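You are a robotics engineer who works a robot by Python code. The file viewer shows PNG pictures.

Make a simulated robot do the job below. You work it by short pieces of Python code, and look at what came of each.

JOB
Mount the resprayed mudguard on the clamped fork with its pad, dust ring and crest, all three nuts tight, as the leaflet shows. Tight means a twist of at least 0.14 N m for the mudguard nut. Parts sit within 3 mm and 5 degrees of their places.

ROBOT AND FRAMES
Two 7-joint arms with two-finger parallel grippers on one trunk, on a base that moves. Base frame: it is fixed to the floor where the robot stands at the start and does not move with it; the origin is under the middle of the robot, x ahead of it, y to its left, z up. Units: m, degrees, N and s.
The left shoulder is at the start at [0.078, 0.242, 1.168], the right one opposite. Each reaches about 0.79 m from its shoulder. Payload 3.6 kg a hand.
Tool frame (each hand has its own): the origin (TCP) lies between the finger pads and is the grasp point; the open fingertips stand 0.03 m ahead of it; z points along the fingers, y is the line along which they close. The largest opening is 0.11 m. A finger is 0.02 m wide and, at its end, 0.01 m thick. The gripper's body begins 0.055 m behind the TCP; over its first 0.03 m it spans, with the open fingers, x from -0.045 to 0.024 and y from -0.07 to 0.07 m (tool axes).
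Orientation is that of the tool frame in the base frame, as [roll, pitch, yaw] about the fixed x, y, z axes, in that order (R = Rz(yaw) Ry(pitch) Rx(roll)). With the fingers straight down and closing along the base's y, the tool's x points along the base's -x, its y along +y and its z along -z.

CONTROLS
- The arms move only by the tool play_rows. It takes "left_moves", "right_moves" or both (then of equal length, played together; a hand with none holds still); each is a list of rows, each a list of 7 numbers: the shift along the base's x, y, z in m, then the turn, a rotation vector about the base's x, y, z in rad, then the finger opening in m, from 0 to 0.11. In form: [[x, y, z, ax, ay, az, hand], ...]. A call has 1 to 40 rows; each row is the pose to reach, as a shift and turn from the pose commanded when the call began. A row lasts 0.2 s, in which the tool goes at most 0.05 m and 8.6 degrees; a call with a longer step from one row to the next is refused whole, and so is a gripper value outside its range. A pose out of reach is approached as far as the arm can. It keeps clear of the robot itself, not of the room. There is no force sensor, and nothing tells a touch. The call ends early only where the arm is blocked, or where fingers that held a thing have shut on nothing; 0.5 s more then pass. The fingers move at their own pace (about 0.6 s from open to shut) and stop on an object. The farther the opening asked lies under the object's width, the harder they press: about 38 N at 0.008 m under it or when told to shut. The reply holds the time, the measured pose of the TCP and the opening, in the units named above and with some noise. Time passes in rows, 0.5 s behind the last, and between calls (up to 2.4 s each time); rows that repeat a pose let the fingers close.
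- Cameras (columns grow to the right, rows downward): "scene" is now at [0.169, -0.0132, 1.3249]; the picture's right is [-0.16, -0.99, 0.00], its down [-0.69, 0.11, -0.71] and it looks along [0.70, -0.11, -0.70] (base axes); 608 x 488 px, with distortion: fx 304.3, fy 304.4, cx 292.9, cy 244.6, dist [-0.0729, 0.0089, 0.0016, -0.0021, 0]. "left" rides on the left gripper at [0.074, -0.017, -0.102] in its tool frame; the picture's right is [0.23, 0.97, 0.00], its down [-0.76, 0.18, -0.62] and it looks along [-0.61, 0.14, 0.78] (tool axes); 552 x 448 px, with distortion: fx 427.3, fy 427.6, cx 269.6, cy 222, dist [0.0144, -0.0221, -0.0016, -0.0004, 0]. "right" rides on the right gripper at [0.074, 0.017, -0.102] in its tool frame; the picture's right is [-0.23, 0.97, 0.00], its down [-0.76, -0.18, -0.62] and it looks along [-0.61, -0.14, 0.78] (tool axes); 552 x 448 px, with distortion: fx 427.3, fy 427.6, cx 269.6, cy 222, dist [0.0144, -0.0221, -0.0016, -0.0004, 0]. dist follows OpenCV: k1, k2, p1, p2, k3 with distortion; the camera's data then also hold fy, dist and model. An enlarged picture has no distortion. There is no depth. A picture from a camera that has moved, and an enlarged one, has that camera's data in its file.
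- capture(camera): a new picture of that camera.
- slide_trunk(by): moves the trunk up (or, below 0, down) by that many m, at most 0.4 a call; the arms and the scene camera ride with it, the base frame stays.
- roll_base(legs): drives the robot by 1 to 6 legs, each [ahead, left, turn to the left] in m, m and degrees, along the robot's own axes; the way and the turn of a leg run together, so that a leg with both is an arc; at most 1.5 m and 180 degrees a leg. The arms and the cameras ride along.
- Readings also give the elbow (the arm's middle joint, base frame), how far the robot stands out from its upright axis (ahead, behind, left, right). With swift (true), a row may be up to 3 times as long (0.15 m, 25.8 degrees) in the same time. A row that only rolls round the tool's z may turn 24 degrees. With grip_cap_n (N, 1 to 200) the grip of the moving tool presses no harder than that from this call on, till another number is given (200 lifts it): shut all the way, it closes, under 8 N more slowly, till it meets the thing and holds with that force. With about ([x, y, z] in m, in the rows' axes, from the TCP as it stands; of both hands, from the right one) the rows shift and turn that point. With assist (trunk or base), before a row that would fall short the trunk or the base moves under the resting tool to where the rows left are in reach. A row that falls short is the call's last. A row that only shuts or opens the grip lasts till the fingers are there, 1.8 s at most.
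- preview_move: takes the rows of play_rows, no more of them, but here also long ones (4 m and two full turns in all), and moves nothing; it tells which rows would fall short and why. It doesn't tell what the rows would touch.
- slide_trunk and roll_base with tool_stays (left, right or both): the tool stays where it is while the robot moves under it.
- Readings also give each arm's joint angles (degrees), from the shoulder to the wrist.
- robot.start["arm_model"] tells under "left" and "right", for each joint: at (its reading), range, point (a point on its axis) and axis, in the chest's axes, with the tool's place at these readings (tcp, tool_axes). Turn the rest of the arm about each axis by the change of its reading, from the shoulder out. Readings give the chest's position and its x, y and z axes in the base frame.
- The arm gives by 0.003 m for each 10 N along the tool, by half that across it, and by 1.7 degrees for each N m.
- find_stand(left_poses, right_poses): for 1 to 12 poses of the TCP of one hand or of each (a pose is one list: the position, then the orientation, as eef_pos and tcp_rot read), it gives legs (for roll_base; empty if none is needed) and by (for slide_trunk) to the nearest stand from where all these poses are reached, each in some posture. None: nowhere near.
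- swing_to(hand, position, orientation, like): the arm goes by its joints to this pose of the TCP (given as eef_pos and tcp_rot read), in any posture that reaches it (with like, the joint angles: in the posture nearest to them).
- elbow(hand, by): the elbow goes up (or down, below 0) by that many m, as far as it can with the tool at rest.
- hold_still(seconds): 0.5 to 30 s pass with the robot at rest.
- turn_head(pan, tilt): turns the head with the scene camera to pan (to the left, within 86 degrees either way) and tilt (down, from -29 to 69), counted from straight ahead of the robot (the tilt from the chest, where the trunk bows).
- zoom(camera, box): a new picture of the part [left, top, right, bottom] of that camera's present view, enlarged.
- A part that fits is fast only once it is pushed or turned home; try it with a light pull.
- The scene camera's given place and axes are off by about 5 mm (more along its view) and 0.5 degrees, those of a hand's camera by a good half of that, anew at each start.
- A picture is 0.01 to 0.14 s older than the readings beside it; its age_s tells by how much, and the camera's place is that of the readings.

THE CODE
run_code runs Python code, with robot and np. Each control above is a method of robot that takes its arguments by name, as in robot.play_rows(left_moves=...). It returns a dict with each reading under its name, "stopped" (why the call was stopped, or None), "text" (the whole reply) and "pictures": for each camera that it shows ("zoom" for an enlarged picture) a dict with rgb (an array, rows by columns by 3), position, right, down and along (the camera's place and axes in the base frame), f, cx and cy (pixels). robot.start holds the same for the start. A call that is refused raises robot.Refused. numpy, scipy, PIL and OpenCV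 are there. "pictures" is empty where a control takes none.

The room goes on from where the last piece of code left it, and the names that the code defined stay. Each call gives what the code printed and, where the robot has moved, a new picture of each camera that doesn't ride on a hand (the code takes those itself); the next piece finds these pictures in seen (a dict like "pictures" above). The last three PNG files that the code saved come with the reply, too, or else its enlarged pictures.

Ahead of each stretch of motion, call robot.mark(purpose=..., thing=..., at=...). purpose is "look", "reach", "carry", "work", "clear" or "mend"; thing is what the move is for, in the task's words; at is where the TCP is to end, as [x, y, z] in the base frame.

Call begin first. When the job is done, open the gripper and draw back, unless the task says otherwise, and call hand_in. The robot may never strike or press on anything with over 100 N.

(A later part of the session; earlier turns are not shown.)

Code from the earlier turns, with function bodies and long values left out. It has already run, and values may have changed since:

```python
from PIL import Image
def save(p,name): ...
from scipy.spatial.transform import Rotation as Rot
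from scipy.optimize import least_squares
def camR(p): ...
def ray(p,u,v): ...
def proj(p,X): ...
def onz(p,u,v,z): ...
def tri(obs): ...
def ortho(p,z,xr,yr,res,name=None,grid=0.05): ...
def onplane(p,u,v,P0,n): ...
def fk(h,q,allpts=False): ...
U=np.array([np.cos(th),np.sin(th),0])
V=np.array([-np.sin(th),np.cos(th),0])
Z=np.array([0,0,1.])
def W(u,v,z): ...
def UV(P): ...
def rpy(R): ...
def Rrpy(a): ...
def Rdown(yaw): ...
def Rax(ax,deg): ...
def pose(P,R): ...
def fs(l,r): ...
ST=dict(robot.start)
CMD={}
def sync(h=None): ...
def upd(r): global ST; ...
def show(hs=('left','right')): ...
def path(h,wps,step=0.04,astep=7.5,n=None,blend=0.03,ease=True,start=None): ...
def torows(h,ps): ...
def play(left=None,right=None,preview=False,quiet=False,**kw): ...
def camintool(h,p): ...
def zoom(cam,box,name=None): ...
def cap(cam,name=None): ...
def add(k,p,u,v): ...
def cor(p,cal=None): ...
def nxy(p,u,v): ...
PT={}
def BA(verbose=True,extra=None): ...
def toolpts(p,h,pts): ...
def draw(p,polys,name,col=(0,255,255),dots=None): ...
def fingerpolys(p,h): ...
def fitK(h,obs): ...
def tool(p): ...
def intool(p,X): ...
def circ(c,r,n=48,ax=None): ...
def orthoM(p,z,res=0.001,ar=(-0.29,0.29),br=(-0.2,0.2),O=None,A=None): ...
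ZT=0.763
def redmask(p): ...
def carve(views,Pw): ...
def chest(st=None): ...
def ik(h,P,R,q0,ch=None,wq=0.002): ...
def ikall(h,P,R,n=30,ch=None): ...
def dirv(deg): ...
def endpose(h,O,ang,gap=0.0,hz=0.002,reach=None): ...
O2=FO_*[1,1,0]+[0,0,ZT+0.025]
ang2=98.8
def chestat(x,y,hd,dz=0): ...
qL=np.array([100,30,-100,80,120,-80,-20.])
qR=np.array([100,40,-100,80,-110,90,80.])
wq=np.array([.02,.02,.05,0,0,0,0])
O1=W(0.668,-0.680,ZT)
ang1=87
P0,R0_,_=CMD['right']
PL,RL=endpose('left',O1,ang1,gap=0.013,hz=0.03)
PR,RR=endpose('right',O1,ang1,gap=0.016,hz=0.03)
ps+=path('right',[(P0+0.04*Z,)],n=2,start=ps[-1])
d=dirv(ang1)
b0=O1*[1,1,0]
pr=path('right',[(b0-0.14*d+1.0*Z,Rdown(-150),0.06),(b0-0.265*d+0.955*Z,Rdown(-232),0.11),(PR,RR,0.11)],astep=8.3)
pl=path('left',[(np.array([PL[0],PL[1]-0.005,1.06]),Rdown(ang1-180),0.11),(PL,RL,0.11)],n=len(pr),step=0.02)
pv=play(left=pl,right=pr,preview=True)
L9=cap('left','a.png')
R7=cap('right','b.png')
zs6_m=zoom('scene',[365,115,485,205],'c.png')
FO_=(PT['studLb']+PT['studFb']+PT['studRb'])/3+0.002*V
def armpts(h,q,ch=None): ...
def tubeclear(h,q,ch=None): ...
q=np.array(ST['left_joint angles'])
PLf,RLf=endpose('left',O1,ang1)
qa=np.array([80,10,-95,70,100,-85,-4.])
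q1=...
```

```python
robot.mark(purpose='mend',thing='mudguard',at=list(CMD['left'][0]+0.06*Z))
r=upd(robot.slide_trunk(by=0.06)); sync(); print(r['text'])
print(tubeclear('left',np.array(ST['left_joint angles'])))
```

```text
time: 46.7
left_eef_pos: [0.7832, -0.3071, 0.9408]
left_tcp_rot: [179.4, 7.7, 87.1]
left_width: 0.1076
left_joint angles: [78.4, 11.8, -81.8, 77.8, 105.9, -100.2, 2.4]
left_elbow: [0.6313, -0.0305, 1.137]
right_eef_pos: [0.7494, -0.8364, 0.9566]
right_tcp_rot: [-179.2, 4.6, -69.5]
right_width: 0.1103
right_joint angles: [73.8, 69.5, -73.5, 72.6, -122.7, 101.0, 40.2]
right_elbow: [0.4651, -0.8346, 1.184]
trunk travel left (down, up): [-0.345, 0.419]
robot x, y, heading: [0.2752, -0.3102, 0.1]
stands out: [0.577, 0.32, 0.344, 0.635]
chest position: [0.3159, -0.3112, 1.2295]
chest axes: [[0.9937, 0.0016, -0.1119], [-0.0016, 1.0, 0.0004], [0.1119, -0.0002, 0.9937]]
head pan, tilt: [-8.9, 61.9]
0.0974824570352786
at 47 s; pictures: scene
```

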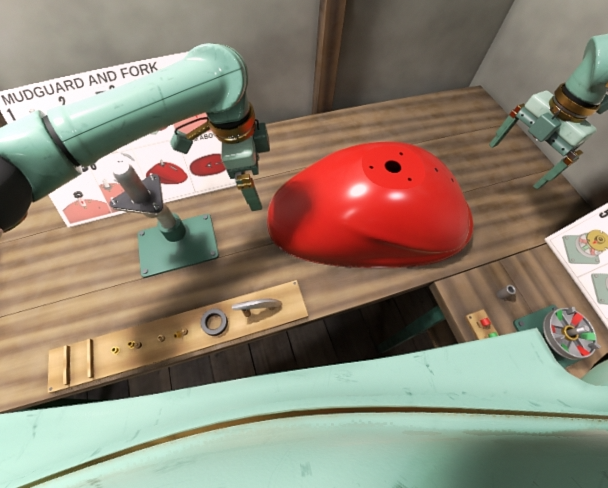

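```python
C1=np.array([0.3159-0.2752,0.0,1.2295]); Rc1=Rax([0,1,0],np.degrees(np.arcsin(0.1119)))
def chestat(x,y,hd,dz=0): Rz=Rax(Z,hd); return np.array([x,y,dz])+Rz@C1,Rz@Rc1
q=cor(zs6_m); nA,nB,nC,nO=[onz(q,*uv,0.9427) for uv in [(91.7,215),(254,142),(302.7,276.3),(210.3,210.5)]]
print(nA,nB,nC,nO,np.linalg.norm(nB-nC)); a1=nA-(nB+nC)/2; a2=np.cross(Z,nB-nC); print(np.degrees(np.arctan2(a1[1],a1[0])),np.degrees(np.arctan2(a2[1],a2[0])))
g=onz(q,448,226.5,0.9297); g2=onz(q,532,284.5,0.897); print(g,g2,np.degrees(np.arctan2(*(nA-g)[1::-1])),np.degrees(np.arctan2(*(nA-g2)[1::-1])))
for b in [(0.275,-0.31,0),(0.275,-0.34,0),(0.28,-0.34,4),(0.28,-0.34,8),(0.29,-0.34,8),(0.29,-0.35,10)]:
    ch=chestat(*b); s=''
    for q3 in (-70,-90,-110):
        q0=qa.copy(); q0[2]=q3; c=[]
        for dz in (0,0.05,0.1):
            qq,e=ik('left',PLf+dz*Z+0.01*d,RLf,q0,ch,wq=np.array([0,0,1,0,0,0,0])); c.append(tubeclear('left',qq,ch))
            if dz==0: q1=qq
        s+=f' [{q1[1]:.0f} {q1[3]:.0f} cl {min(c):.3f}]'
    for h,q0,O,a in(('right',qR,O1,ang1),('left',qL,O2,ang2),('right',qR,O2,ang2)):
        qq,e=ik(h,*endpose(h,O,a),q0,ch,wq); s+=f' {h}[{qq[1]:.0f} {qq[3]:.0f}{" X" if e>0.5 else ""}]'
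    print(b,UV([b[0],b[1],0])[:2].round(2),s)
```

```text
[ 0.7671 -0.5286  0.9427] [ 0.7932 -0.597   0.9427] [ 0.7298 -0.5916  0.9427] [ 0.7633 -0.5703  0.9427] 0.06367427777815345
85.15024782302451 85.11903789477113
[ 0.7557 -0.6616  0.9297] [ 0.7512 -0.7108  0.897 ] 85.11390660275899 85.04250549376782
(0.275, -0.31, 0) [ 0.22 -0.35]  [5 61 cl 0.059] [7 61 cl 0.051] [5 61 cl 0.051] right[56 51] left[69 85] right[16 71]
(0.275, -0.34, 0) [ 0.22 -0.38]  [10 65 cl 0.061] [12 65 cl 0.054] [10 65 cl 0.052] right[57 59] left[70 80] right[11 67]
(0.28, -0.34, 4) [ 0.23 -0.38]  [4 60 cl 0.068] [6 60 cl 0.059] [4 60 cl 0.059] right[65 65] left[64 78] right[18 75]
(0.28, -0.34, 8) [ 0.23 -0.38]  [-2 53 cl 0.078] [-1 53 cl 0.068] [-2 53 cl 0.070] right[71 68] left[57 73] right[24 80]
(0.29, -0.34, 8) [ 0.24 -0.38]  [-1 57 cl 0.073] [1 57 cl 0.063] [-1 57 cl 0.063] right[73 71] left[59 76] right[25 83]
(0.29, -0.35, 10) [ 0.23 -0.39]  [-2 55 cl 0.078] [-1 55 cl 0.068] [-2 55 cl 0.069] right[76 75] left[56 72] right[26 84]
at 47 s; pictures: none, as the robot has not moved
```

```python
O1=np.array([0.7633,-0.5703,ZT]); ang1=85.1; d=dirv(ang1)
robot.mark(purpose='mend',thing='mudguard',at=list(CMD['left'][0]))
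r=upd(robot.roll_base(legs=[[0.010,-0.031,8]],tool_stays='both')); sync(); print(r['text'])
print(tubeclear('left',np.array(ST['left_joint angles'])))
Image.fromarray(np.hstack([orthoM(L9,ZT+0.002,0.0004,(0.15,0.29),(-0.11,0.11),O1,d),orthoM(R7,ZT+0.002,0.0004,(-0.29,-0.15),(-0.11,0.11),O1,d)])).save('a.png')
def AB(P,O=None,A=None):
    O=O1 if O is None else O; A=d if A is None else A; P=np.array(P)-O; return np.array([P@A,P@np.cross(Z,A),P@Z]).T
print(AB([onz(cor(L9),*uv,ZT+0.0015) for uv in [(110,95),(140,73),(175,61),(215,57.5),(260,64),(300,77),(340,98),(365,122),(378,150)]]))
print(AB([onz(cor(R7),*uv,ZT+0.0015) for uv in [(100,121),(130,94),(165,75),(215,69),(260,74),(300,84),(340,99),(370,121)]]))
```

```text
time: 48.7
left_eef_pos: [0.7823, -0.3069, 0.9422]
left_tcp_rot: [179.2, 7.7, 86.9]
left_width: 0.1076
left_joint angles: [78.3, 5.8, -82.0, 74.4, 106.0, -101.1, -2.8]
left_elbow: [0.6095, -0.0487, 1.1369]
right_eef_pos: [0.7483, -0.8369, 0.9585]
right_tcp_rot: [-178.9, 4.6, -69.4]
right_width: 0.1103
right_joint angles: [65.5, 86.5, -72.0, 88.5, -114.0, 91.8, 51.0]
right_elbow: [0.4697, -0.8729, 1.2136]
trunk travel left (down, up): [-0.345, 0.419]
robot x, y, heading: [0.2833, -0.3417, 7.9]
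stands out: [0.565, 0.319, 0.31, 0.666]
chest position: [0.327, -0.3357, 1.2298]
chest axes: [[0.984, 0.1391, -0.1112], [-0.1399, 0.9902, 0.0005], [0.1101, 0.0151, 0.9938]]
head pan, tilt: [-8.9, 61.9]
0.1043768750580499
[[ 0.2088  0.0808  0.0015]
 [ 0.2262  0.0656  0.0015]
 [ 0.2377  0.0486  0.0015]
 [ 0.245   0.0291  0.0015]
 [ 0.2478  0.0061  0.0015]
 [ 0.2465 -0.016   0.0015]
 [ 0.2407 -0.0409  0.0015]
 [ 0.2303 -0.0604  0.0015]
 [ 0.2142 -0.0762  0.0015]]
[[-0.1934 -0.0972  0.0015]
 [-0.2151 -0.0793  0.0015]
 [-0.2309 -0.0602  0.0015]
 [-0.2402 -0.0333  0.0015]
 [-0.2426 -0.0084  0.0015]
 [-0.2416  0.0151  0.0015]
 [-0.2375  0.0404  0.0015]
 [-0.2275  0.0629  0.0015]]
at 49 s; pictures: scene, a.png
```

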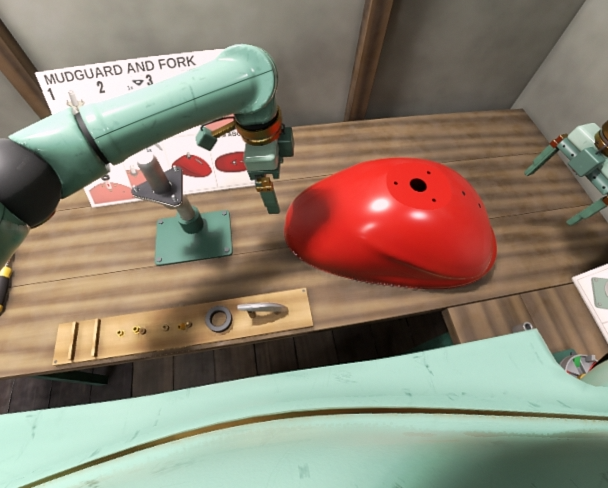

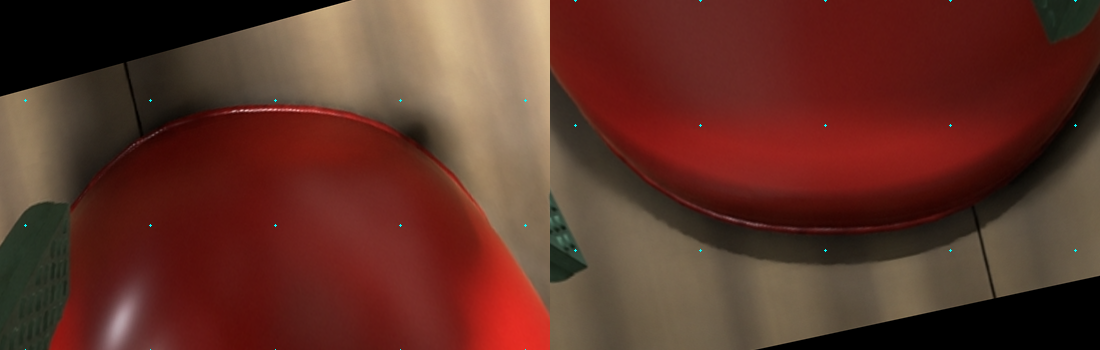

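```python
RE={'left':0.2315,'right':0.230}
def ep(h,O,ang,gap=0,hz=0.0015): return endpose(h,O,ang,gap,hz,RE[h])
PL,RL=ep('left',O1,ang1,0.012,0.055); PR,RR=ep('right',O1,ang1,0.012,0.055)
robot.mark(purpose='reach',thing='mudguard',at=list(ep('right',O1,ang1)[0]))
r=play(left=path('left',[(PL,RL,0.11)],n=6),right=path('right',[(PR,RR,0.11)],n=6))
q=np.array(ST['left_joint angles']); print(tubeclear('left',q),ST['chest position'])
qq,e=ik('left',*ep('left',O1,ang1,0.008),q,wq=np.array([0,0,1,0,0,0,0])); print(qq,e,tubeclear('left',qq))
L10=cap('left','a.png'); R8=cap('right','b.png')
for p,h in((L10,'left'),(R8,'right')): P_,R_=tool(p); print(h,(P_-CMD[h][0])*1000,Rot.from_matrix(R_@CMD[h][1].T).as_rotvec(degrees=True))
```

```text
t 50.4 stopped None
left [0.7833, -0.312, 0.8489] [180.0, 10.2, 84.8] w 0.1076 q [68.2, 1.9, -81.7, 61.8, 95.7, -90.1, -18.3] err mm [-2.1  0.7 -0.4] deg [-0.2   0.02 -0.3 ]
right [0.7399, -0.8264, 0.8477] [-179.7, 10.0, -95.0] w 0.1103 q [52.4, 80.3, -75.3, 80.2, -99.8, 68.9, 77.8] err mm [-1.4  0.  -1.6] deg [-0.03 -0.29 -0.15]
0.06759260041510282 [0.3266, -0.3358, 1.2321]
[ 63.5184  -3.0519 -81.7     49.6356  90.1915 -82.8161 -27.3368] 2.443891610906559e-13 0.08044944623024658
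left [-0.8132  0.5533  2.0549] [-0.1778 -0.0546 -0.3026]
right [-1.6743  0.4668  2.1428] [-0.1401 -0.184  -0.1859]
at 50 s; pictures: scene, a.png, b.png
```

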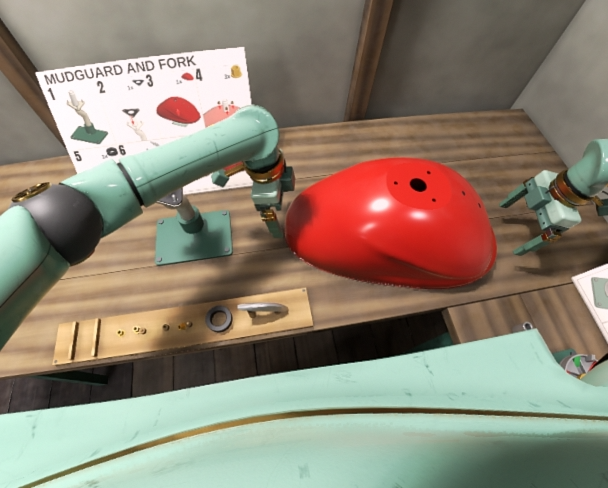

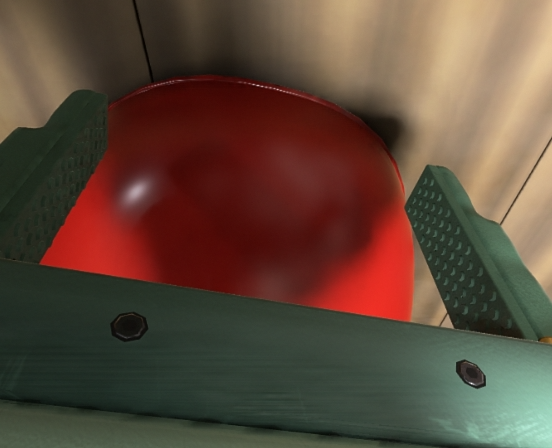

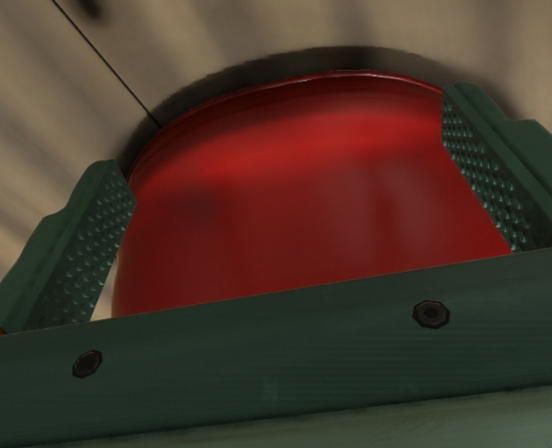

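```python
OFF={'left':np.array([-0.0008,0.0005,0.0017]),'right':np.array([-0.0015,0.0005,0.0017])}
def epc(h,O,ang,gap=0,hz=0.0015):
    P,R=ep(h,O,ang,gap,hz); return [P-OFF[h],R,0.11]
SQ=0.0065
robot.mark(purpose='reach',thing='mudguard',at=list(ep('right',O1,ang1)[0]))
pp={}
for h in('left','right'):
    pp[h]=path(h,[epc(h,O1,ang1,0.006)],n=5)+[epc(h,O1,ang1,g) for g in(0.002,-0.001,-0.004,-SQ)]
r=play(**pp,grip_cap_n=200)
def handchk():
    global Lc,Rc_
    Lc=cap('left','a.png'); Rc_=cap('right','b.png')
    for p,h in((Lc,'left'),(Rc_,'right')): P_,R_=tool(p); print(h,P_,((P_-CMD[h][0]-OFF[h])*1000).round(1),Rot.from_matrix(R_@CMD[h][1].T).as_rotvec(degrees=True).round(2))
    print('clear',tubeclear('left',np.array(ST['left_joint angles'])),ST['chest position'])
handchk(); L11,R9=Lc,Rc_
```

```text
t 52.3 stopped None
left [0.7847, -0.3261, 0.7946] [180.0, 9.5, 84.9] w 0.1075 q [63.6, -5.2, -82.1, 47.8, 89.6, -82.9, -26.8] err mm [0.1 5.5 0.5] deg [ 0.5  -0.04 -0.2 ]
right [0.7419, -0.8118, 0.7946] [-179.9, 9.4, -94.7] w 0.1103 q [48.4, 73.6, -76.3, 74.3, -99.6, 62.8, 79.4] err mm [-2.5 -3.3  0.5] deg [-0.61 -0.05  0.18]
left [ 0.7856 -0.3254  0.7967] [1.8 5.8 0.9] [ 0.59 -0.06 -0.04]
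right [ 0.7427 -0.8109  0.7971] [-0.2 -3.   1.3] [-0.71 -0.06  0.17]
clear 0.08934758106469273 [0.3264, -0.3354, 1.2321]
at 52 s; pictures: scene, a.png, b.png
```

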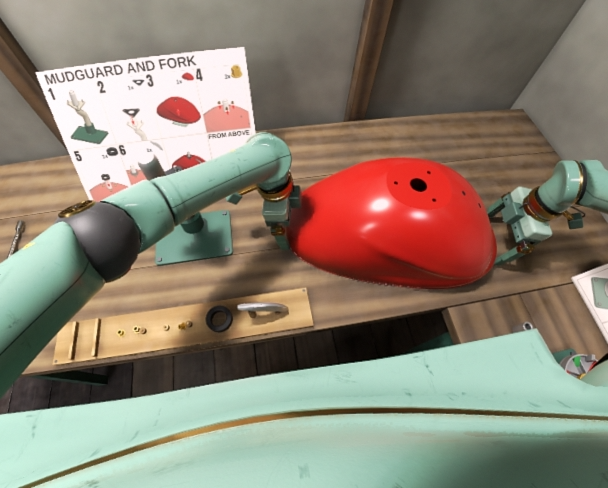

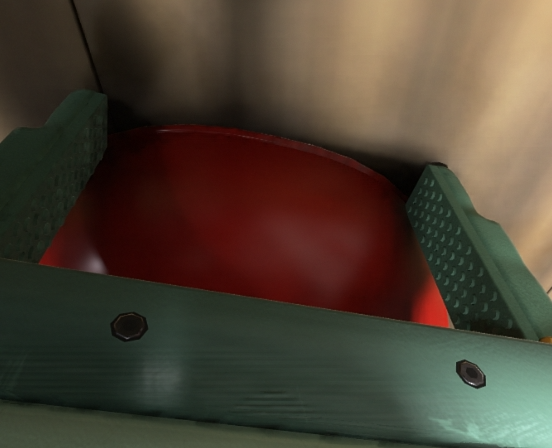

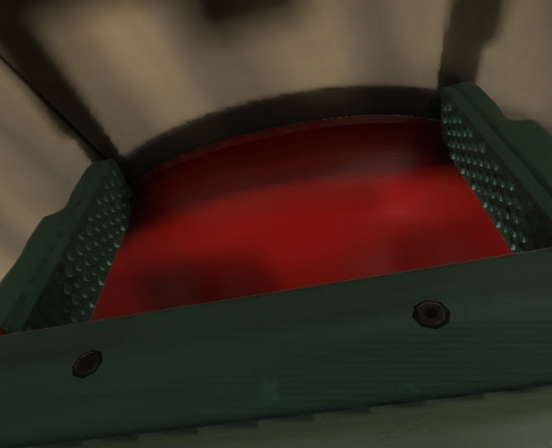

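```python
SQ=0.008
O2=FO_*[1,1,0]+[0,0,ZT+0.025]; ang2=98.8
robot.mark(purpose='carry',thing='mudguard',at=list(ep('right',O2,ang2)[0]))
pp={h:[epc(h,O1+dz*Z,ang1,-SQ) for dz in(0.001,0.005,0.011,0.018,0.023,0.025)] for h in('left','right')}
r=play(**pp); handchk(); L12,R10=Lc,Rc_
def bright(p,g=0.6): return (255*(np.asarray(p['rgb'])/255.)**g).astype(np.uint8)
Image.fromarray(np.vstack([np.hstack([bright(L11)[60:340],bright(R9)[60:340]]),np.hstack([bright(L12)[60:340],bright(R10)[60:340]])])).save('a.png')
import os; os.remove('b.png')
zs7=zoom('scene',[240,120,560,340],'c.png')
```

```text
t 54.0 stopped None
left [0.7835, -0.3322, 0.8194] [180.0, 9.7, 85.1] w 0.1078 q [65.4, -3.6, -81.5, 53.2, 91.4, -86.5, -22.0] err mm [-1.   0.9  0.3] deg [ 0.3  -0.03  0.  ]
right [0.7437, -0.8069, 0.8195] [-179.7, 9.9, -94.9] w 0.1103 q [50.1, 76.4, -75.5, 78.8, -100.8, 65.2, 81.2] err mm [-0.9  0.1  0.4] deg [-0.12 -0.29 -0.05]
left [ 0.7846 -0.3316  0.8219] [0.9 1.  1.1] [ 0.13 -0.16 -0.01]
right [ 0.7437 -0.8063  0.8211] [0.7 0.2 0.3] [-0.04 -0.21 -0.08]
clear 0.08416736111105919 [0.327, -0.3356, 1.2321]
at 54 s; pictures: scene, a.png, c.png
```

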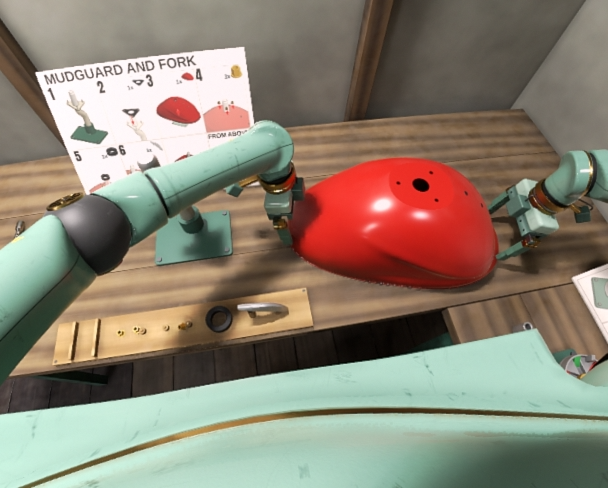

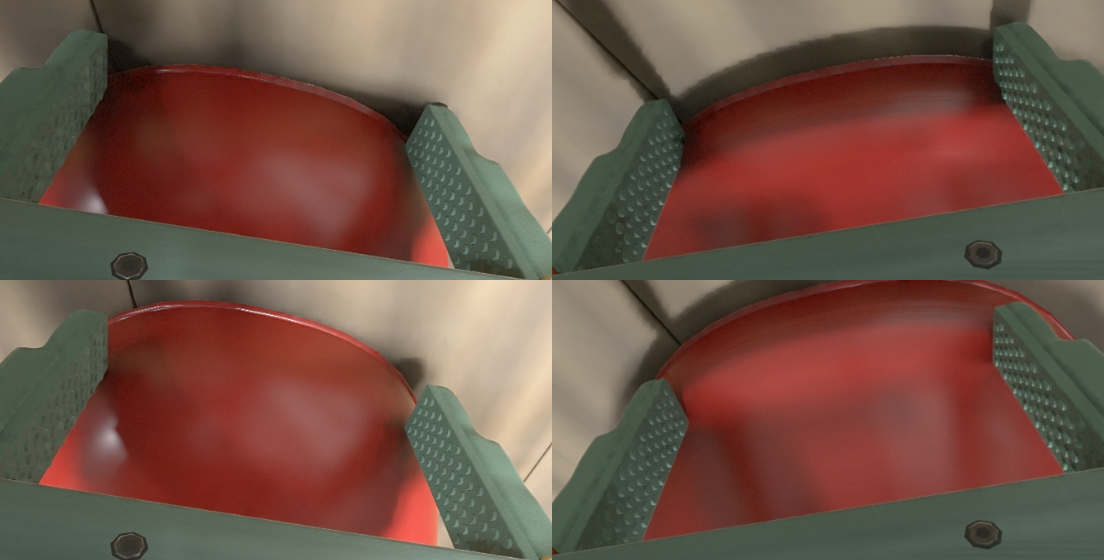

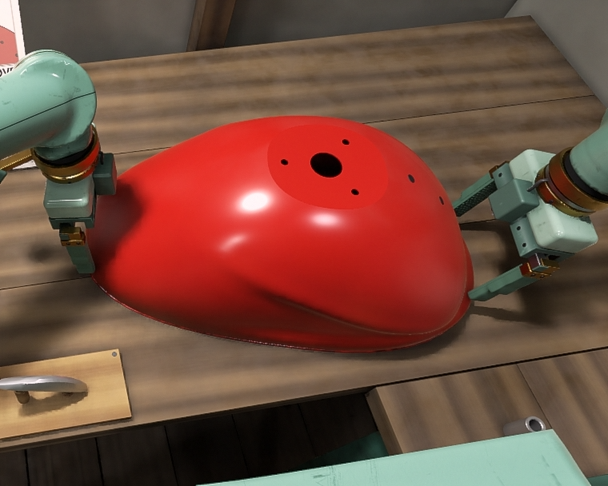

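```python
robot.mark(purpose='mend',thing='mudguard',at=[0.763,-0.573,0.955])
PL,RL,_=CMD['left']; PR,RR,_=CMD['right']
pl=path('left',[(PL+0.008*d+0.04*Z,),(PL*[1,1,0]+0.008*d+1.11*Z,)],blend=0.015)
pr=path('right',[(PR-0.008*d+0.04*Z,),(PR*[1,1,0]+0.94*Z,None,0.05),(PR*[1,1,0]+0.10*d+1.01*Z,Rdown(ang1),0.0)],n=len(pl),blend=0.02)
r=play(left=pl,right=pr)
if not r['stopped']:
    r=upd(robot.roll_base(legs=[[0.0,0.14,0]])); sync(); print(r['stopped'],ST['robot x, y, heading'],ST['chest position']); show()
S7=cap('scene'); uv=proj(cor(S7),O1+0.18*Z)[0]; zs8=zoom('scene',[uv[0]-55,uv[1]-44,uv[0]+55,uv[1]+44],'a.png'); R11=cap('right','b.png')
```

```text
t 56.4 stopped None
left [0.7844, -0.3249, 1.1098] [-180.0, 10.0, 85.2] w 0.1077 q [96.3, 3.2, -76.7, 72.4, 130.0, -115.7, 5.2] err mm [-0.8  0.2 -0.2] deg [-0.   0.   0.1]
right [0.7521, -0.7071, 1.0102] [-179.8, -0.1, -95.3] w 0.0001 q [73.1, 79.0, -69.0, 108.9, -129.8, 108.9, 97.3] err mm [-1.   0.3  0.2] deg [-0.12 -0.19 -0.4 ]
None [0.2647, -0.2, 8.2] [0.3072, -0.1949, 1.2315]
t 58.3 stopped None
left [0.7654, -0.1844, 1.1093] [-180.0, 10.0, 85.2] w 0.1077 q [96.3, 3.2, -76.7, 72.4, 130.0, -115.7, 5.2] err mm [0. 0. 0.] deg [0. 0. 0.]
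right [0.7325, -0.5659, 1.009] [-179.9, 0.0, -95.3] w 0.0001 q [73.0, 79.0, -68.9, 109.0, -129.8, 108.8, 97.4] err mm [0. 0. 0.] deg [0. 0. 0.]
at 58 s; pictures: scene, a.png, b.png
```

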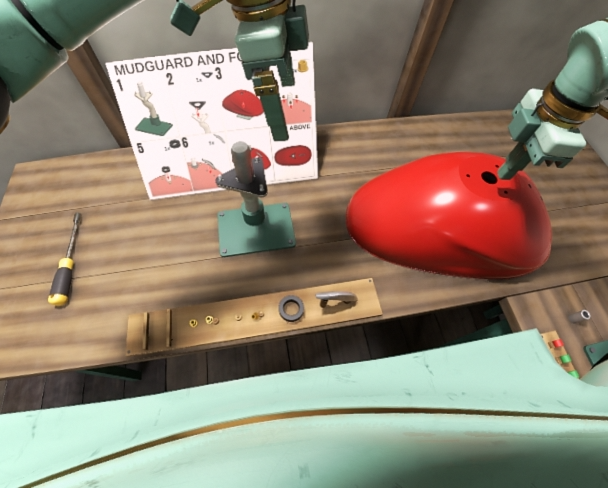

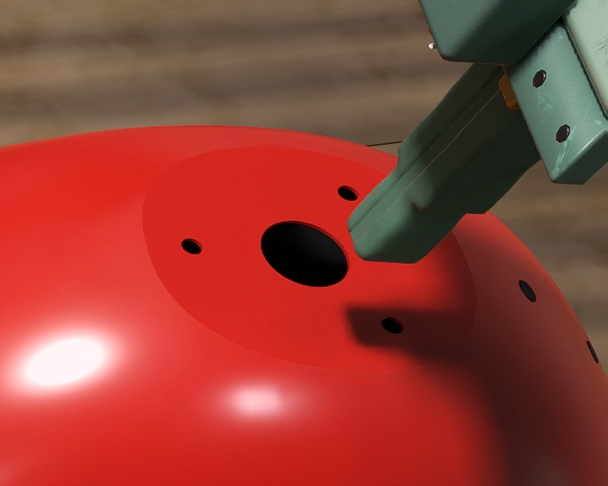

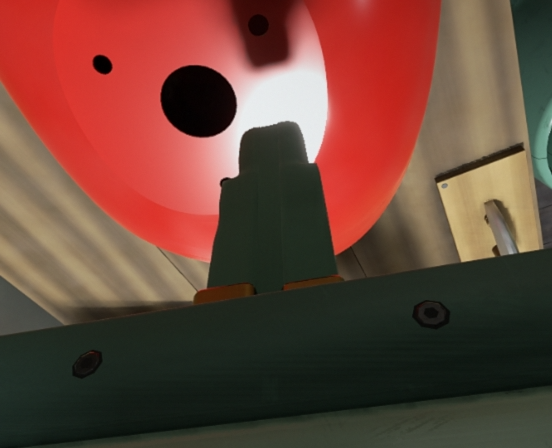

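```python
nO=tri([(cor(zs8),304.7,254),(cor(R11),198.7,101)]); nB=tri([(cor(zs8),347.5,192.7),(cor(R11),102.5,64)]); nC=tri([(cor(zs8),392.3,325.3),(cor(R11),258.3,25)]); print(nO,nB,nC)
nO=onz(cor(R11),198.7,101.8,0.9427); print(nO,intool(R11,nO)*1000)
q=cor(zs8); nA=onz(q,191.3,246.3,0.9427); g=onz(q,527.3,291,0.9297); ang1=np.degrees(np.arctan2(*(nA-g)[1::-1])); print(ang1,onz(q,304.7,254,0.9427))
O1=np.array([nO[0],nO[1],ZT]); d=dirv(ang1); HM=0.1797
BETA=35; RIM={'left':0.231,'right':0.229}
def cr(h,O,ang,gap=0.0,dz=0.0,s=0.018):
    out=dirv(ang) if h=='left' else -dirv(ang); yaw=np.degrees(np.arctan2(-out[1],-out[0]))
    R=Rax(np.cross(Z,out),BETA)@Rdown(yaw)
    return [O+out*(RIM[h]+gap)+Z*dz-R@np.array([-0.01,0,0.0295-s])-OFF[h],R,0.11]
d2=dirv(ang2); ZTUBE=1.0358
O3=FO_*[1,1,0]+0.042*d2+Z*(ZTUBE+0.002-HM); O2=FO_*[1,1,0]+Z*(0.9629+0.0045-HM)
qLn=np.array([80,60,-90,80,110,-70,-20.]); qRn=np.array([70,60,-80,80,-110,70,90.])
for h,q0 in(('left',qLn),('right',qRn)):
    for O in(O3,O2):
        P,R,_=cr(h,O,ang2,0.02); qq,e=ik(h,P,R,q0,wq=wq); print(h,UV(P),qq.round(0),round(e,2),UV(armpts(h,qq))[[3,5]].round(3).tolist())
for O in (O1+0.295*Z,FO_*[1,1,0]-0.2*d2+1.058*Z,O3+0.03*Z):
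    qq,e=ik('right',O+(HM+0.012)*Z,Rdown(ang2),np.array(ST['right_joint angles']),wq=wq); print(qq.round(0),e,UV(armpts('right',qq))[3])
print(UV([onz(cor(S7),*uv,0.778) for uv in[(58,305),(66,260),(78,214)]]))
```

```text
(array([ 0.7625, -0.575 ,  0.9422]), [0.8, 0.8]) (array([ 0.7923, -0.6011,  0.9426]), [0.9, 0.9]) (array([ 0.7286, -0.5956,  0.9431]), [0.6, 0.6])
[ 0.7617 -0.5753  0.9427] [  7.4362 -30.6532  69.6044]
85.1939307654257 [ 0.763  -0.5745  0.9427]
left [0.715  0.0768 0.8601] [ 70.  59. -91.  77. 139. -67. -71.] 0.0 [[0.465, 0.253, 1.146], [0.715, 0.186, 1.016]]
left [0.7151 0.0348 0.7897] [ 63.  50. -92.  70. 136. -58. -76.] 0.0 [[0.486, 0.219, 1.105], [0.715, 0.144, 0.945]]
right [ 0.7166 -0.4528  0.8601] [ 64.  49. -81.  85. -93.  65.  93.] 0.0 [[0.481, -0.7, 1.111], [0.717, -0.562, 1.016]]
right [ 0.7167 -0.4948  0.7897] [ 58.  46. -81.  69. -86.  63.  77.] 0.0 [[0.477, -0.687, 1.085], [0.717, -0.604, 0.945]]
[ 123.   66.  -87.   87. -154.  164.   39.] 0.05935317973003046 [ 0.4231 -0.7561  1.2995]
[ 109.   33.  -69.   87. -154.  164.   74.] 0.007923434728290286 [ 0.5578 -0.6289  1.2997]
[  88.   -3.  -70.   73. -155.  135.  111.] 0.010081166525699565 [ 0.5999 -0.4434  1.1951]
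[[0.6083 0.1926 0.778 ]
 [0.7117 0.1936 0.778 ]
 [0.8333 0.1868 0.778 ]]
at 58 s; pictures: none, as the robot has not moved
```

```python
P0,R0_,_=CMD['right']; Ph=P0+R0_@np.array([0.0074,-0.0309,0.0696]); Rh=Rdown(ang1-0.3)
Pb=Ph+0.012*Z
pr=path('right',[(Ph+0.04*Z,Rh,0.0)],n=5); pr+=path('right',[(Pb,)],n=4,start=pr[-1]); pr+=[[Pb,Rh,0.024]]
Pw,Rw,_=cr('left',O3,ang2,0.04,0.0)
pl=path('left',[(np.array([Pw[0],Pw[1]-0.05,1.10]),Rax(Z,8)@CMD['left'][1]),(Pw+0.19*Z,Rw)],n=10,step=0.046,ease=False)
print(np.linalg.norm(np.diff([CMD['left'][0]]+[p[0] for p in pl],axis=0),axis=1).max())
pv=play(left=pl,right=pr,preview=True)
robot.mark(purpose='reach',thing='mudguard',at=list(Pb))
if 'every row' in pv['text']: r=play(left=pl,right=pr)
R12=cap('right','a.png'); print(tool(R12)[0]-CMD['right'][0])
```

```text
0.050331542918369034
every row is in reach
Traceback (most recent call last):
  File "code48", line 10, in <module>
    if 'every row' in pv['text']: r=play(left=pl,right=pr)
                                    ~~~~^^^^^^^^^^^^^^^^^^
  File "code16", line 53, in play
    r=upd(robot.play_rows(**a,**kw))
          ~~~~~~~~~~~~~~~^^^^^^^^^^
Refused: row 1 steps farther than a row can; nothing moved
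at 58 s; pictures: scene
```

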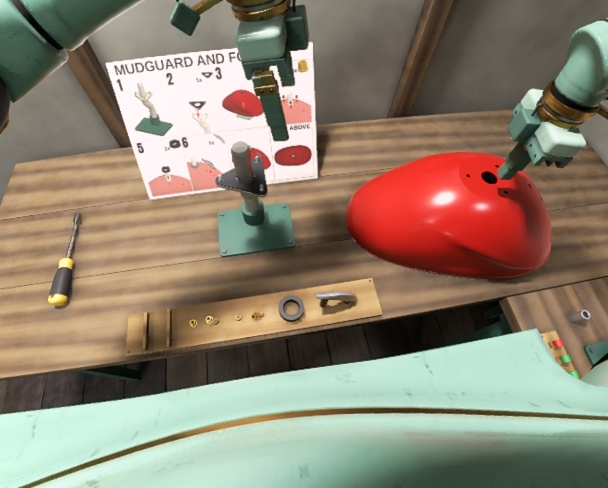

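```python
robot.mark(purpose='reach',thing='mudguard',at=list(Pb))
r=play(right=pr)
R12=cap('right','a.png'); print(tool(R12)[0]-CMD['right'][0])
```

```text
t 65.1 stopped None
right [0.7636, -0.5762, 0.9535] [-179.9, 0.0, -95.2] w 0.0064 q [67.5, 73.4, -70.2, 98.6, -130.0, 100.1, 96.5] err mm [ 0.9 -0.1  2. ] deg [-0.01 -0.1  -0.09]
[0.0001 0.0015 0.0035]
at 65 s; pictures: scene, a.png
```

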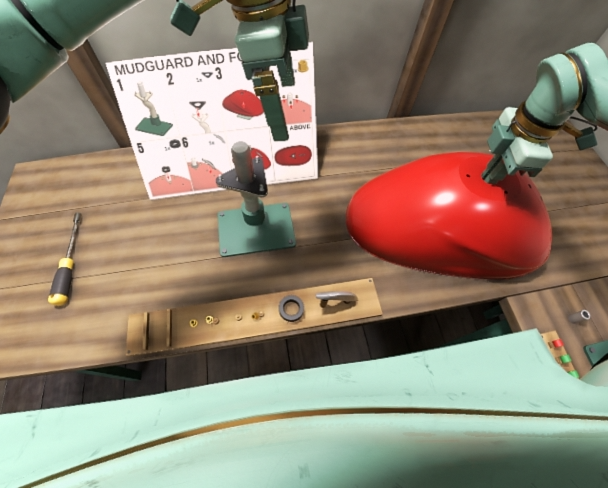

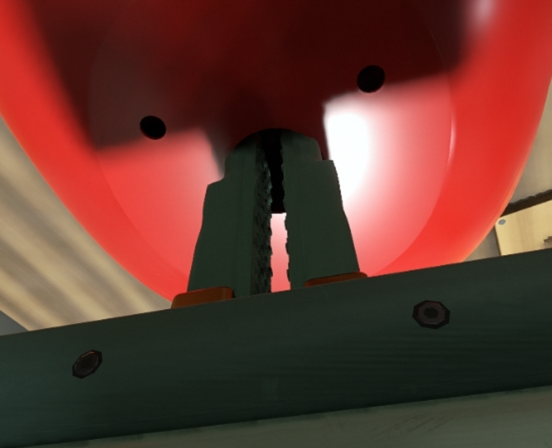

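```python
P0,R0_,_=CMD['right']; dH=P0-np.array([nO[0],nO[1],0.9427])+0.0052*Z; print(dH)
R1_=Rax(Z,ang2-ang1)@R0_; Fxy=FO_*[1,1,0]; zh=1.058+HM
wp=[(P0+0.05*Z+0.004*d,),(W(0.70,-0.555,zh)+dH,R1_),(Fxy-0.20*d2+zh*Z+dH,),(Fxy-0.10*d2+(zh-0.072)*Z+dH,),(Fxy+(zh-0.13)*Z+dH,),(O3+(HM+0.032)*Z+dH,),(O3+(HM+0.018)*Z+dH,)]
pr=path('right',wp,step=0.031)
Pw,Rw,_=cr('left',O3,ang2,0.04,0.0)
pl=path('left',[(W(0.72,-0.08,1.11),Rax(Z,8)@CMD['left'][1]),(Pw,Rw)],n=len(pr)-4)
pl+=path('left',[cr('left',O3,ang2,0.0,0.0)],n=4,start=pl[-1])
print(len(pr)); pv=play(left=pl,right=pr,preview=True)
robot.mark(purpose='carry',thing='mudguard',at=list(O3+HM*Z+dH))
if 'every row' in pv['text']: r=play(left=pl,right=pr)
R13=cap('right','a.png'); L13=cap('left','b.png'); print(tool(R13)[0]-CMD['right'][0])
```

```text
[ 0.001  -0.0009  0.014 ]
27
every row is in reach
t 73.8 stopped None
left [0.697, 0.1654, 0.8612] [179.9, 34.9, 98.5] w 0.1077 q [47.4, 54.6, -55.5, 80.7, 123.4, -81.0, -56.5] err mm [-1.2  1.1  1.1] deg [ 0.11 -0.07 -0.24]
right [0.7369, -0.0786, 1.067] [179.9, -0.2, -81.3] w 0.0064 q [91.8, -0.8, -77.8, 73.5, -142.0, 125.2, 118.4] err mm [ 0.9  0.3 -2.8] deg [-0.21  0.07  0.2 ]
[ 0.0011  0.0008 -0.0014]
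at 74 s; pictures: scene, a.png, b.png
```

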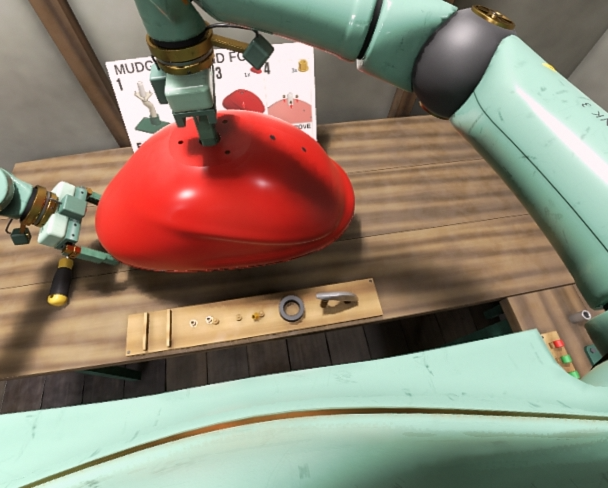

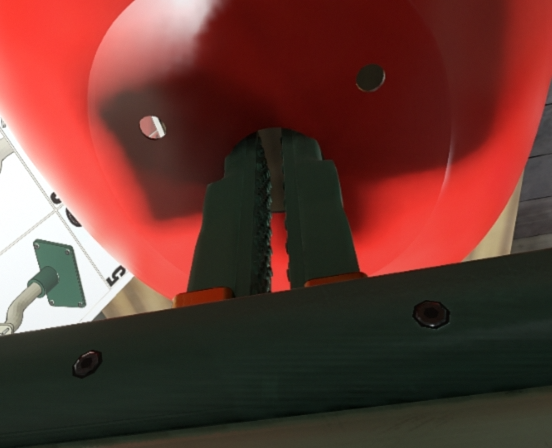

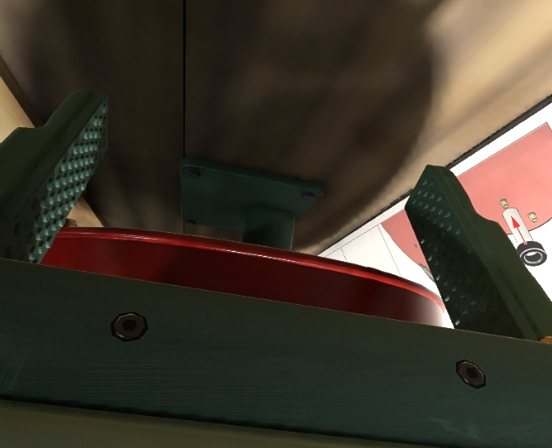

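```python
zs9=zoom('scene',[160,80,320,208],'a.png')
MP=dict(A=[0.042,0,0],B=[-0.024,-0.0319,0],C=[-0.024,0.0319,0],O=[0,0,0],g1=[-0.0912,0,-0.013],g2=[-0.1405,0,-0.0457])
rb=np.array([0,0.016,0.029,0.041,0.0486,0.0604,0.0656,0.0762,0.0808]); ra=np.array([0.2477,0.2468,0.2447,0.241,0.2377,0.2303,0.2262,0.2147,0.2088])
TAIL=np.array([[a,b,-HM+0.0015] for a,b in zip(np.r_[ra[::-1],ra[1:]],np.r_[-rb[::-1],rb[1:]])])
rb=np.array([0,0.015,0.0333,0.0404,0.0615,0.0793]); ra=-np.array([0.2425,0.242,0.2398,0.238,0.2292,0.2147])
NOSE=np.array([[a,b,-HM+0.0015] for a,b in zip(np.r_[ra[::-1],ra[1:]],np.r_[-rb[::-1],rb[1:]])])
def segd(P,q):
    A=P[:-1];B=P[1:]; t=np.clip(((q-A)*(B-A)).sum(1)/((B-A)**2).sum(1),0,1); D=q-(A+t[:,None]*(B-A)); i=np.argmin((D**2).sum(1)); e=B[i]-A[i]
    return (e[0]*D[i][1]-e[1]*D[i][0])/np.linalg.norm(e)
def mfit(obs,rims=(),x0=None):
    def res(x):
        R=Rrpy(x[3:]); out=[]
        for p,k,u,v in obs:
            q=cor(p); X=x[:3]+R@MP[k]; out+=list((proj(q,X)[0]-[u,v])/q['f']*np.linalg.norm(X-q['position'])/0.0004)
        for p,C,uvs in rims:
            q=cor(p); X=x[:3]+C@R.T; P=proj(q,X); out+=[segd(P,np.array(uv,float))/q['f']*np.linalg.norm(X.mean(0)-q['position'])/0.001 for uv in uvs]
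        return out+[x[3]/5,x[4]/5]
    s=least_squares(res,x0 if x0 is not None else [0.74,-0.1,1.04,0,0,98.8],x_scale=[.001]*3+[.1]*3); print('pos',UV(s.x[:3]-FO_*[1,1,0]),'rpy',s.x[3:].round(2),'res',np.round(s.fun,1)); return s.x
```

```text
at 76 s; pictures: a.png
```

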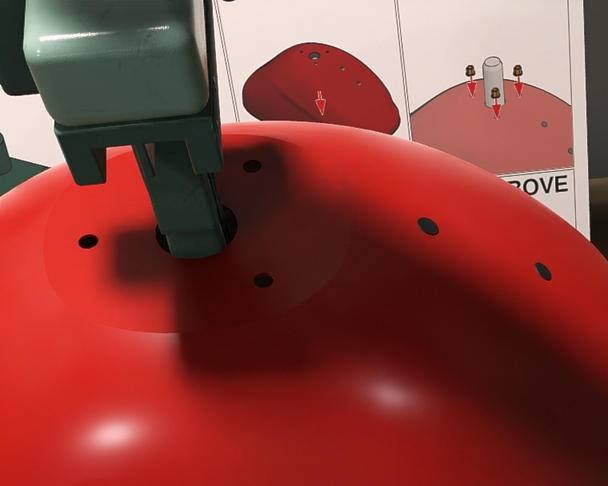

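```python
x=mfit([(zs9,'A',88.3,241.3),(zs9,'B',252.5,166),(zs9,'C',263.3,280),(zs9,'g1',428,226.5),(zs9,'g2',543.5,271.7),(R13,'B',152.5,127),(R13,'C',370.3,77.8)],
  [(L13,TAIL,[(70,227),(150,231),(240,242),(330,258),(400,276),(435,294)])])
def contacts(x,p,h):
    R=Rrpy(x[3:]); sg=1 if h=='left' else -1
    print(h,'rim in tool',(intool(p,x[:3]+np.array([[sg*RIM[h],b,-HM] for b in(0.0545,-0.0545)])@R.T)*1000).round(1).tolist())
contacts(x,L13,'left'); x2=x.copy(); x2[2]=ZTUBE+0.002; contacts(x2,L13,'left')
```

```text
pos [0.0022 0.0415 1.0553] rpy [ 0.34  0.78 98.93] res [ 1.3  1.4  1.2  1.2  0.8  0.8  1.   0.5  1.2 -0.4 -1.3  3.2 -0.3  2.9  0.6  0.5  0.5  0.4  0.2 -0.3  0.1  0.2]
left rim in tool [[-22.5, -54.4, 2.0], [-21.2, 54.6, 2.3]]
left rim in tool [[-12.5, -54.5, 16.4], [-11.2, 54.5, 16.7]]
at 76 s; pictures: none, as the robot has not moved
```

```python
robot.mark(purpose='carry',thing='mudguard',at=list(CMD['right'][0]-0.0215*Z))
r=play(left=path('left',[(CMD['left'][0]-0.005*d2,)],n=5),right=path('right',[(CMD['right'][0]-0.0215*Z-0.0012*U,)],n=5))
R14=cap('right','a.png'); L14=cap('left','b.png'); print(tool(R14)[0],tool(R14)[0]-CMD['right'][0],tool(R13)[0]); print(tool(L14)[0]-CMD['left'][0],tool(L13)[0]-CMD['left'][0]-0.005*d2)
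Image.fromarray(bright(L14)).save('b.png')
```

```text
t 77.3 stopped None
left [0.6967, 0.1615, 0.8576] [-179.7, 34.5, 99.1] w 0.1077 q [47.3, 54.2, -55.8, 80.8, 122.6, -80.6, -55.7] err mm [-2.3  2.1 -2.5] deg [0.46 0.32 0.13]
right [0.7362, -0.0786, 1.0498] [-180.0, 0.3, -81.5] w 0.0064 q [90.7, 0.1, -79.8, 74.7, -139.8, 121.2, 121.4] err mm [1.4 0.5 1.5] deg [0.3  0.04 0.  ]
[ 0.7353 -0.0797  1.051 ] [ 0.0005 -0.0006  0.0027] [ 0.7371 -0.0782  1.0684]
[-0.0011  0.0048 -0.0009] [-0.0003  0.002   0.0017]
at 78 s; pictures: scene, a.png, b.png
```

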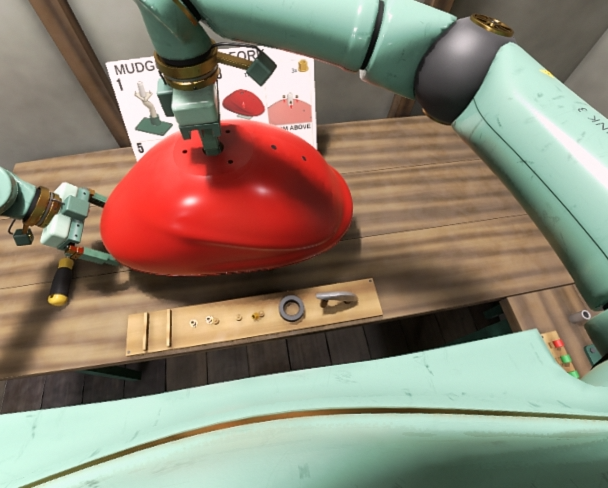

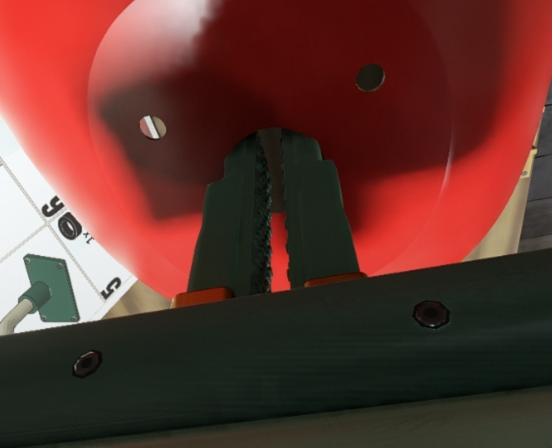

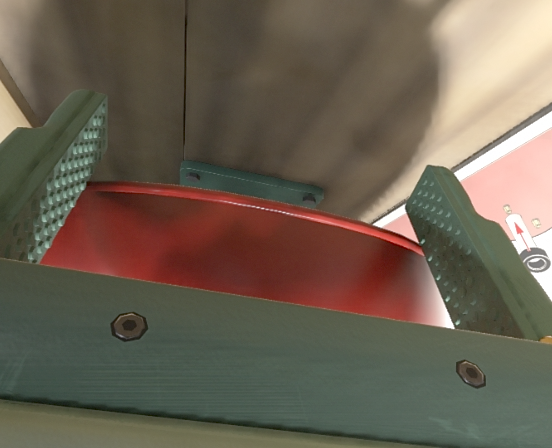

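```python
P0,R0_,_=CMD['right']
Pn,Rn,_=cr('right',O3,ang2,0.026,-0.003)
robot.mark(purpose='reach',thing='mudguard',at=list(cr('right',O3,ang2)[0]))
pr=[[P0,R0_,0.0]]; pr+=path('right',[(P0+0.035*Z,)],n=2,start=pr[-1],ease=False)
pr+=path('right',[(P0+0.045*Z-0.03*d2,),(P0+0.03*Z-0.20*d2,Rax(np.cross(Z,-d2),18)@R0_,0.11),(Pn+0.10*Z-0.01*d2,Rn),(Pn,Rn)],start=pr[-1],blend=0.02)
pv=play(right=pr,preview=True)
if 'every row' in pv['text']: r=play(right=pr)
R15=cap('right'); L15=cap('left'); print(tool(R15)[0]-CMD['right'][0],tool(L15)[0]-CMD['left'][0])
Image.fromarray(bright(L15)).save('b.png'); Image.fromarray(bright(R15)).save('a.png'); zs10=zoom('scene',[160,95,320,223],'c.png')
```

```text
every row is in reach
t 81.8 stopped None
right [0.7769, -0.3437, 0.8569] [-179.6, 35.1, -80.7] w 0.1099 q [46.3, 44.7, -53.1, 84.3, -113.5, 81.4, 87.6] err mm [-0.9  1.5 -0.2] deg [ 0.15 -0.31  0.27]
[-0.0002 -0.0006  0.0018] [-0.0014  0.0031  0.0019]
at 82 s; pictures: scene, b.png, a.png, c.png
```

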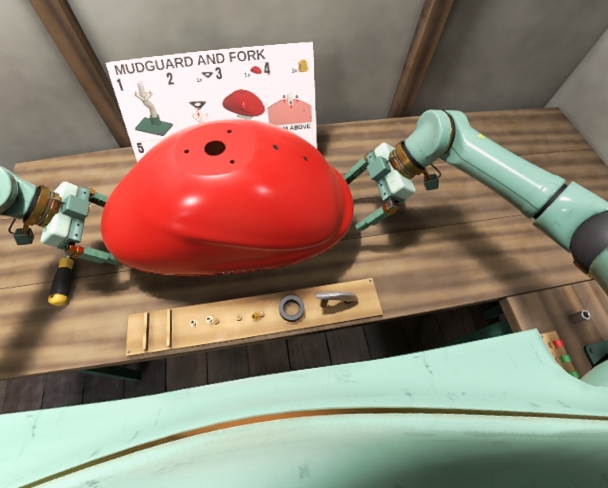

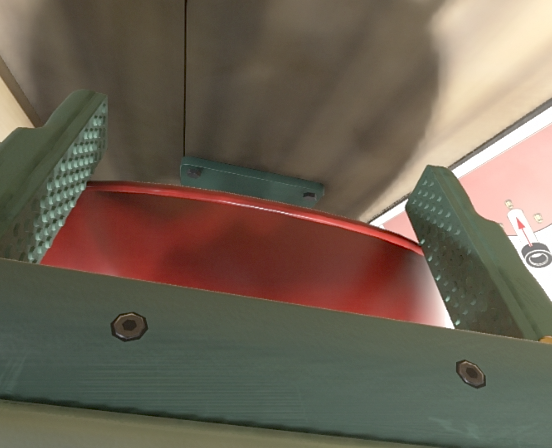

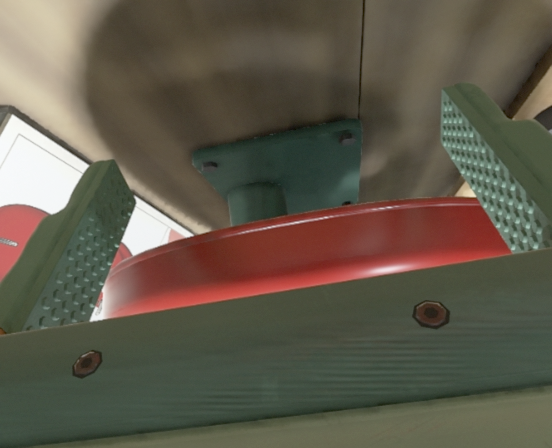

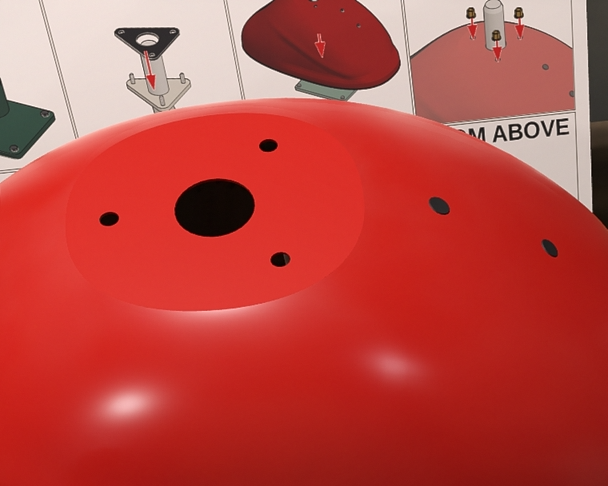

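```python
x=mfit([(zs10,'A',109,218.7),(zs10,'B',268.3,145.3),(zs10,'C',280.3,259.3),(zs10,'O',214.7,207.7),(zs10,'g1',439.3,205.7),(zs10,'g2',549.7,248.3)],
  [(L15,TAIL,[(100,180.5),(180,185),(260,197),(330,214),(400,235)]),(R15,NOSE,[(140,253),(200,234),(280,217),(360,203),(450,197)])])
contacts(x,L15,'left'); contacts(x,R15,'right')
```

```text
pos [0.002  0.0382 1.037 ] rpy [-0.39 -0.52 99.09] res [ 1.1 -0.1  0.6  0.4  0.6  0.1  0.7 -0.6 -0.8  0.8 -2.  -0.1  0.3  0.4  0.6 -0.3 -0.5 -0.3 -0.6 -0.7 -1.  -0.4 -0.1 -0.1]
left rim in tool [[-10.5, -52.2, 11.1], [-10.5, 56.8, 9.8]]
right rim in tool [[-30.4, 51.1, 26.1], [-30.7, -57.9, 25.9]]
at 82 s; pictures: none, as the robot has not moved
```

```python
PR,RR,_=CMD['right']; PL,RL,_=CMD['left']
PR1=PR+RR@np.array([-0.0205,-0.0034,0.0175]); PL1=PL+RL@np.array([0,0.001,0])
robot.mark(purpose='reach',thing='mudguard',at=list(PR1))
r=play(right=path('right',[(PR1,)],n=4),quiet=True)
robot.mark(purpose='carry',thing='mudguard',at=list(cr('right',O2,ang2)[0]))
r=play(left=path('left',[(PL1+0.010*Z-0.003*d2,)],n=5),right=path('right',[(PR1+0.0145*Z+0.003*d2,)],n=5))
def look3(box=[160,90,320,218]):
    global Lc,Rc_,Zc
    Rc_=cap('right'); Lc=cap('left'); print('defl L',UV(tool(Lc)[0]-CMD['left'][0])*1000,'R',UV(tool(Rc_)[0]-CMD['right'][0])*1000)
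    Image.fromarray(bright(Lc)).save('a.png'); Image.fromarray(bright(Rc_)).save('b.png'); Zc=zoom('scene',box,'c.png')
look3()
```

```text
t 84.1 stopped None
left [0.6996, 0.1622, 0.8689] [-179.5, 34.3, 99.1] w 0.1082 q [48.4, 54.8, -55.8, 82.1, 123.1, -81.7, -53.8] err mm [-0.8  5.6 -1.2] deg [0.63 0.52 0.02]
right [0.7774, -0.3194, 0.8669] [-179.4, 34.5, -80.3] w 0.1099 q [48.1, 42.6, -54.3, 86.1, -116.0, 81.9, 91.8] err mm [ 0.8 -4.2 -2.1] deg [-0.41 -0.57  0.56]
defl L [-0.068   6.7375  2.945 ] R [ 0.1275 -6.043  -0.0429]
at 84 s; pictures: scene, a.png, b.png, c.png
```

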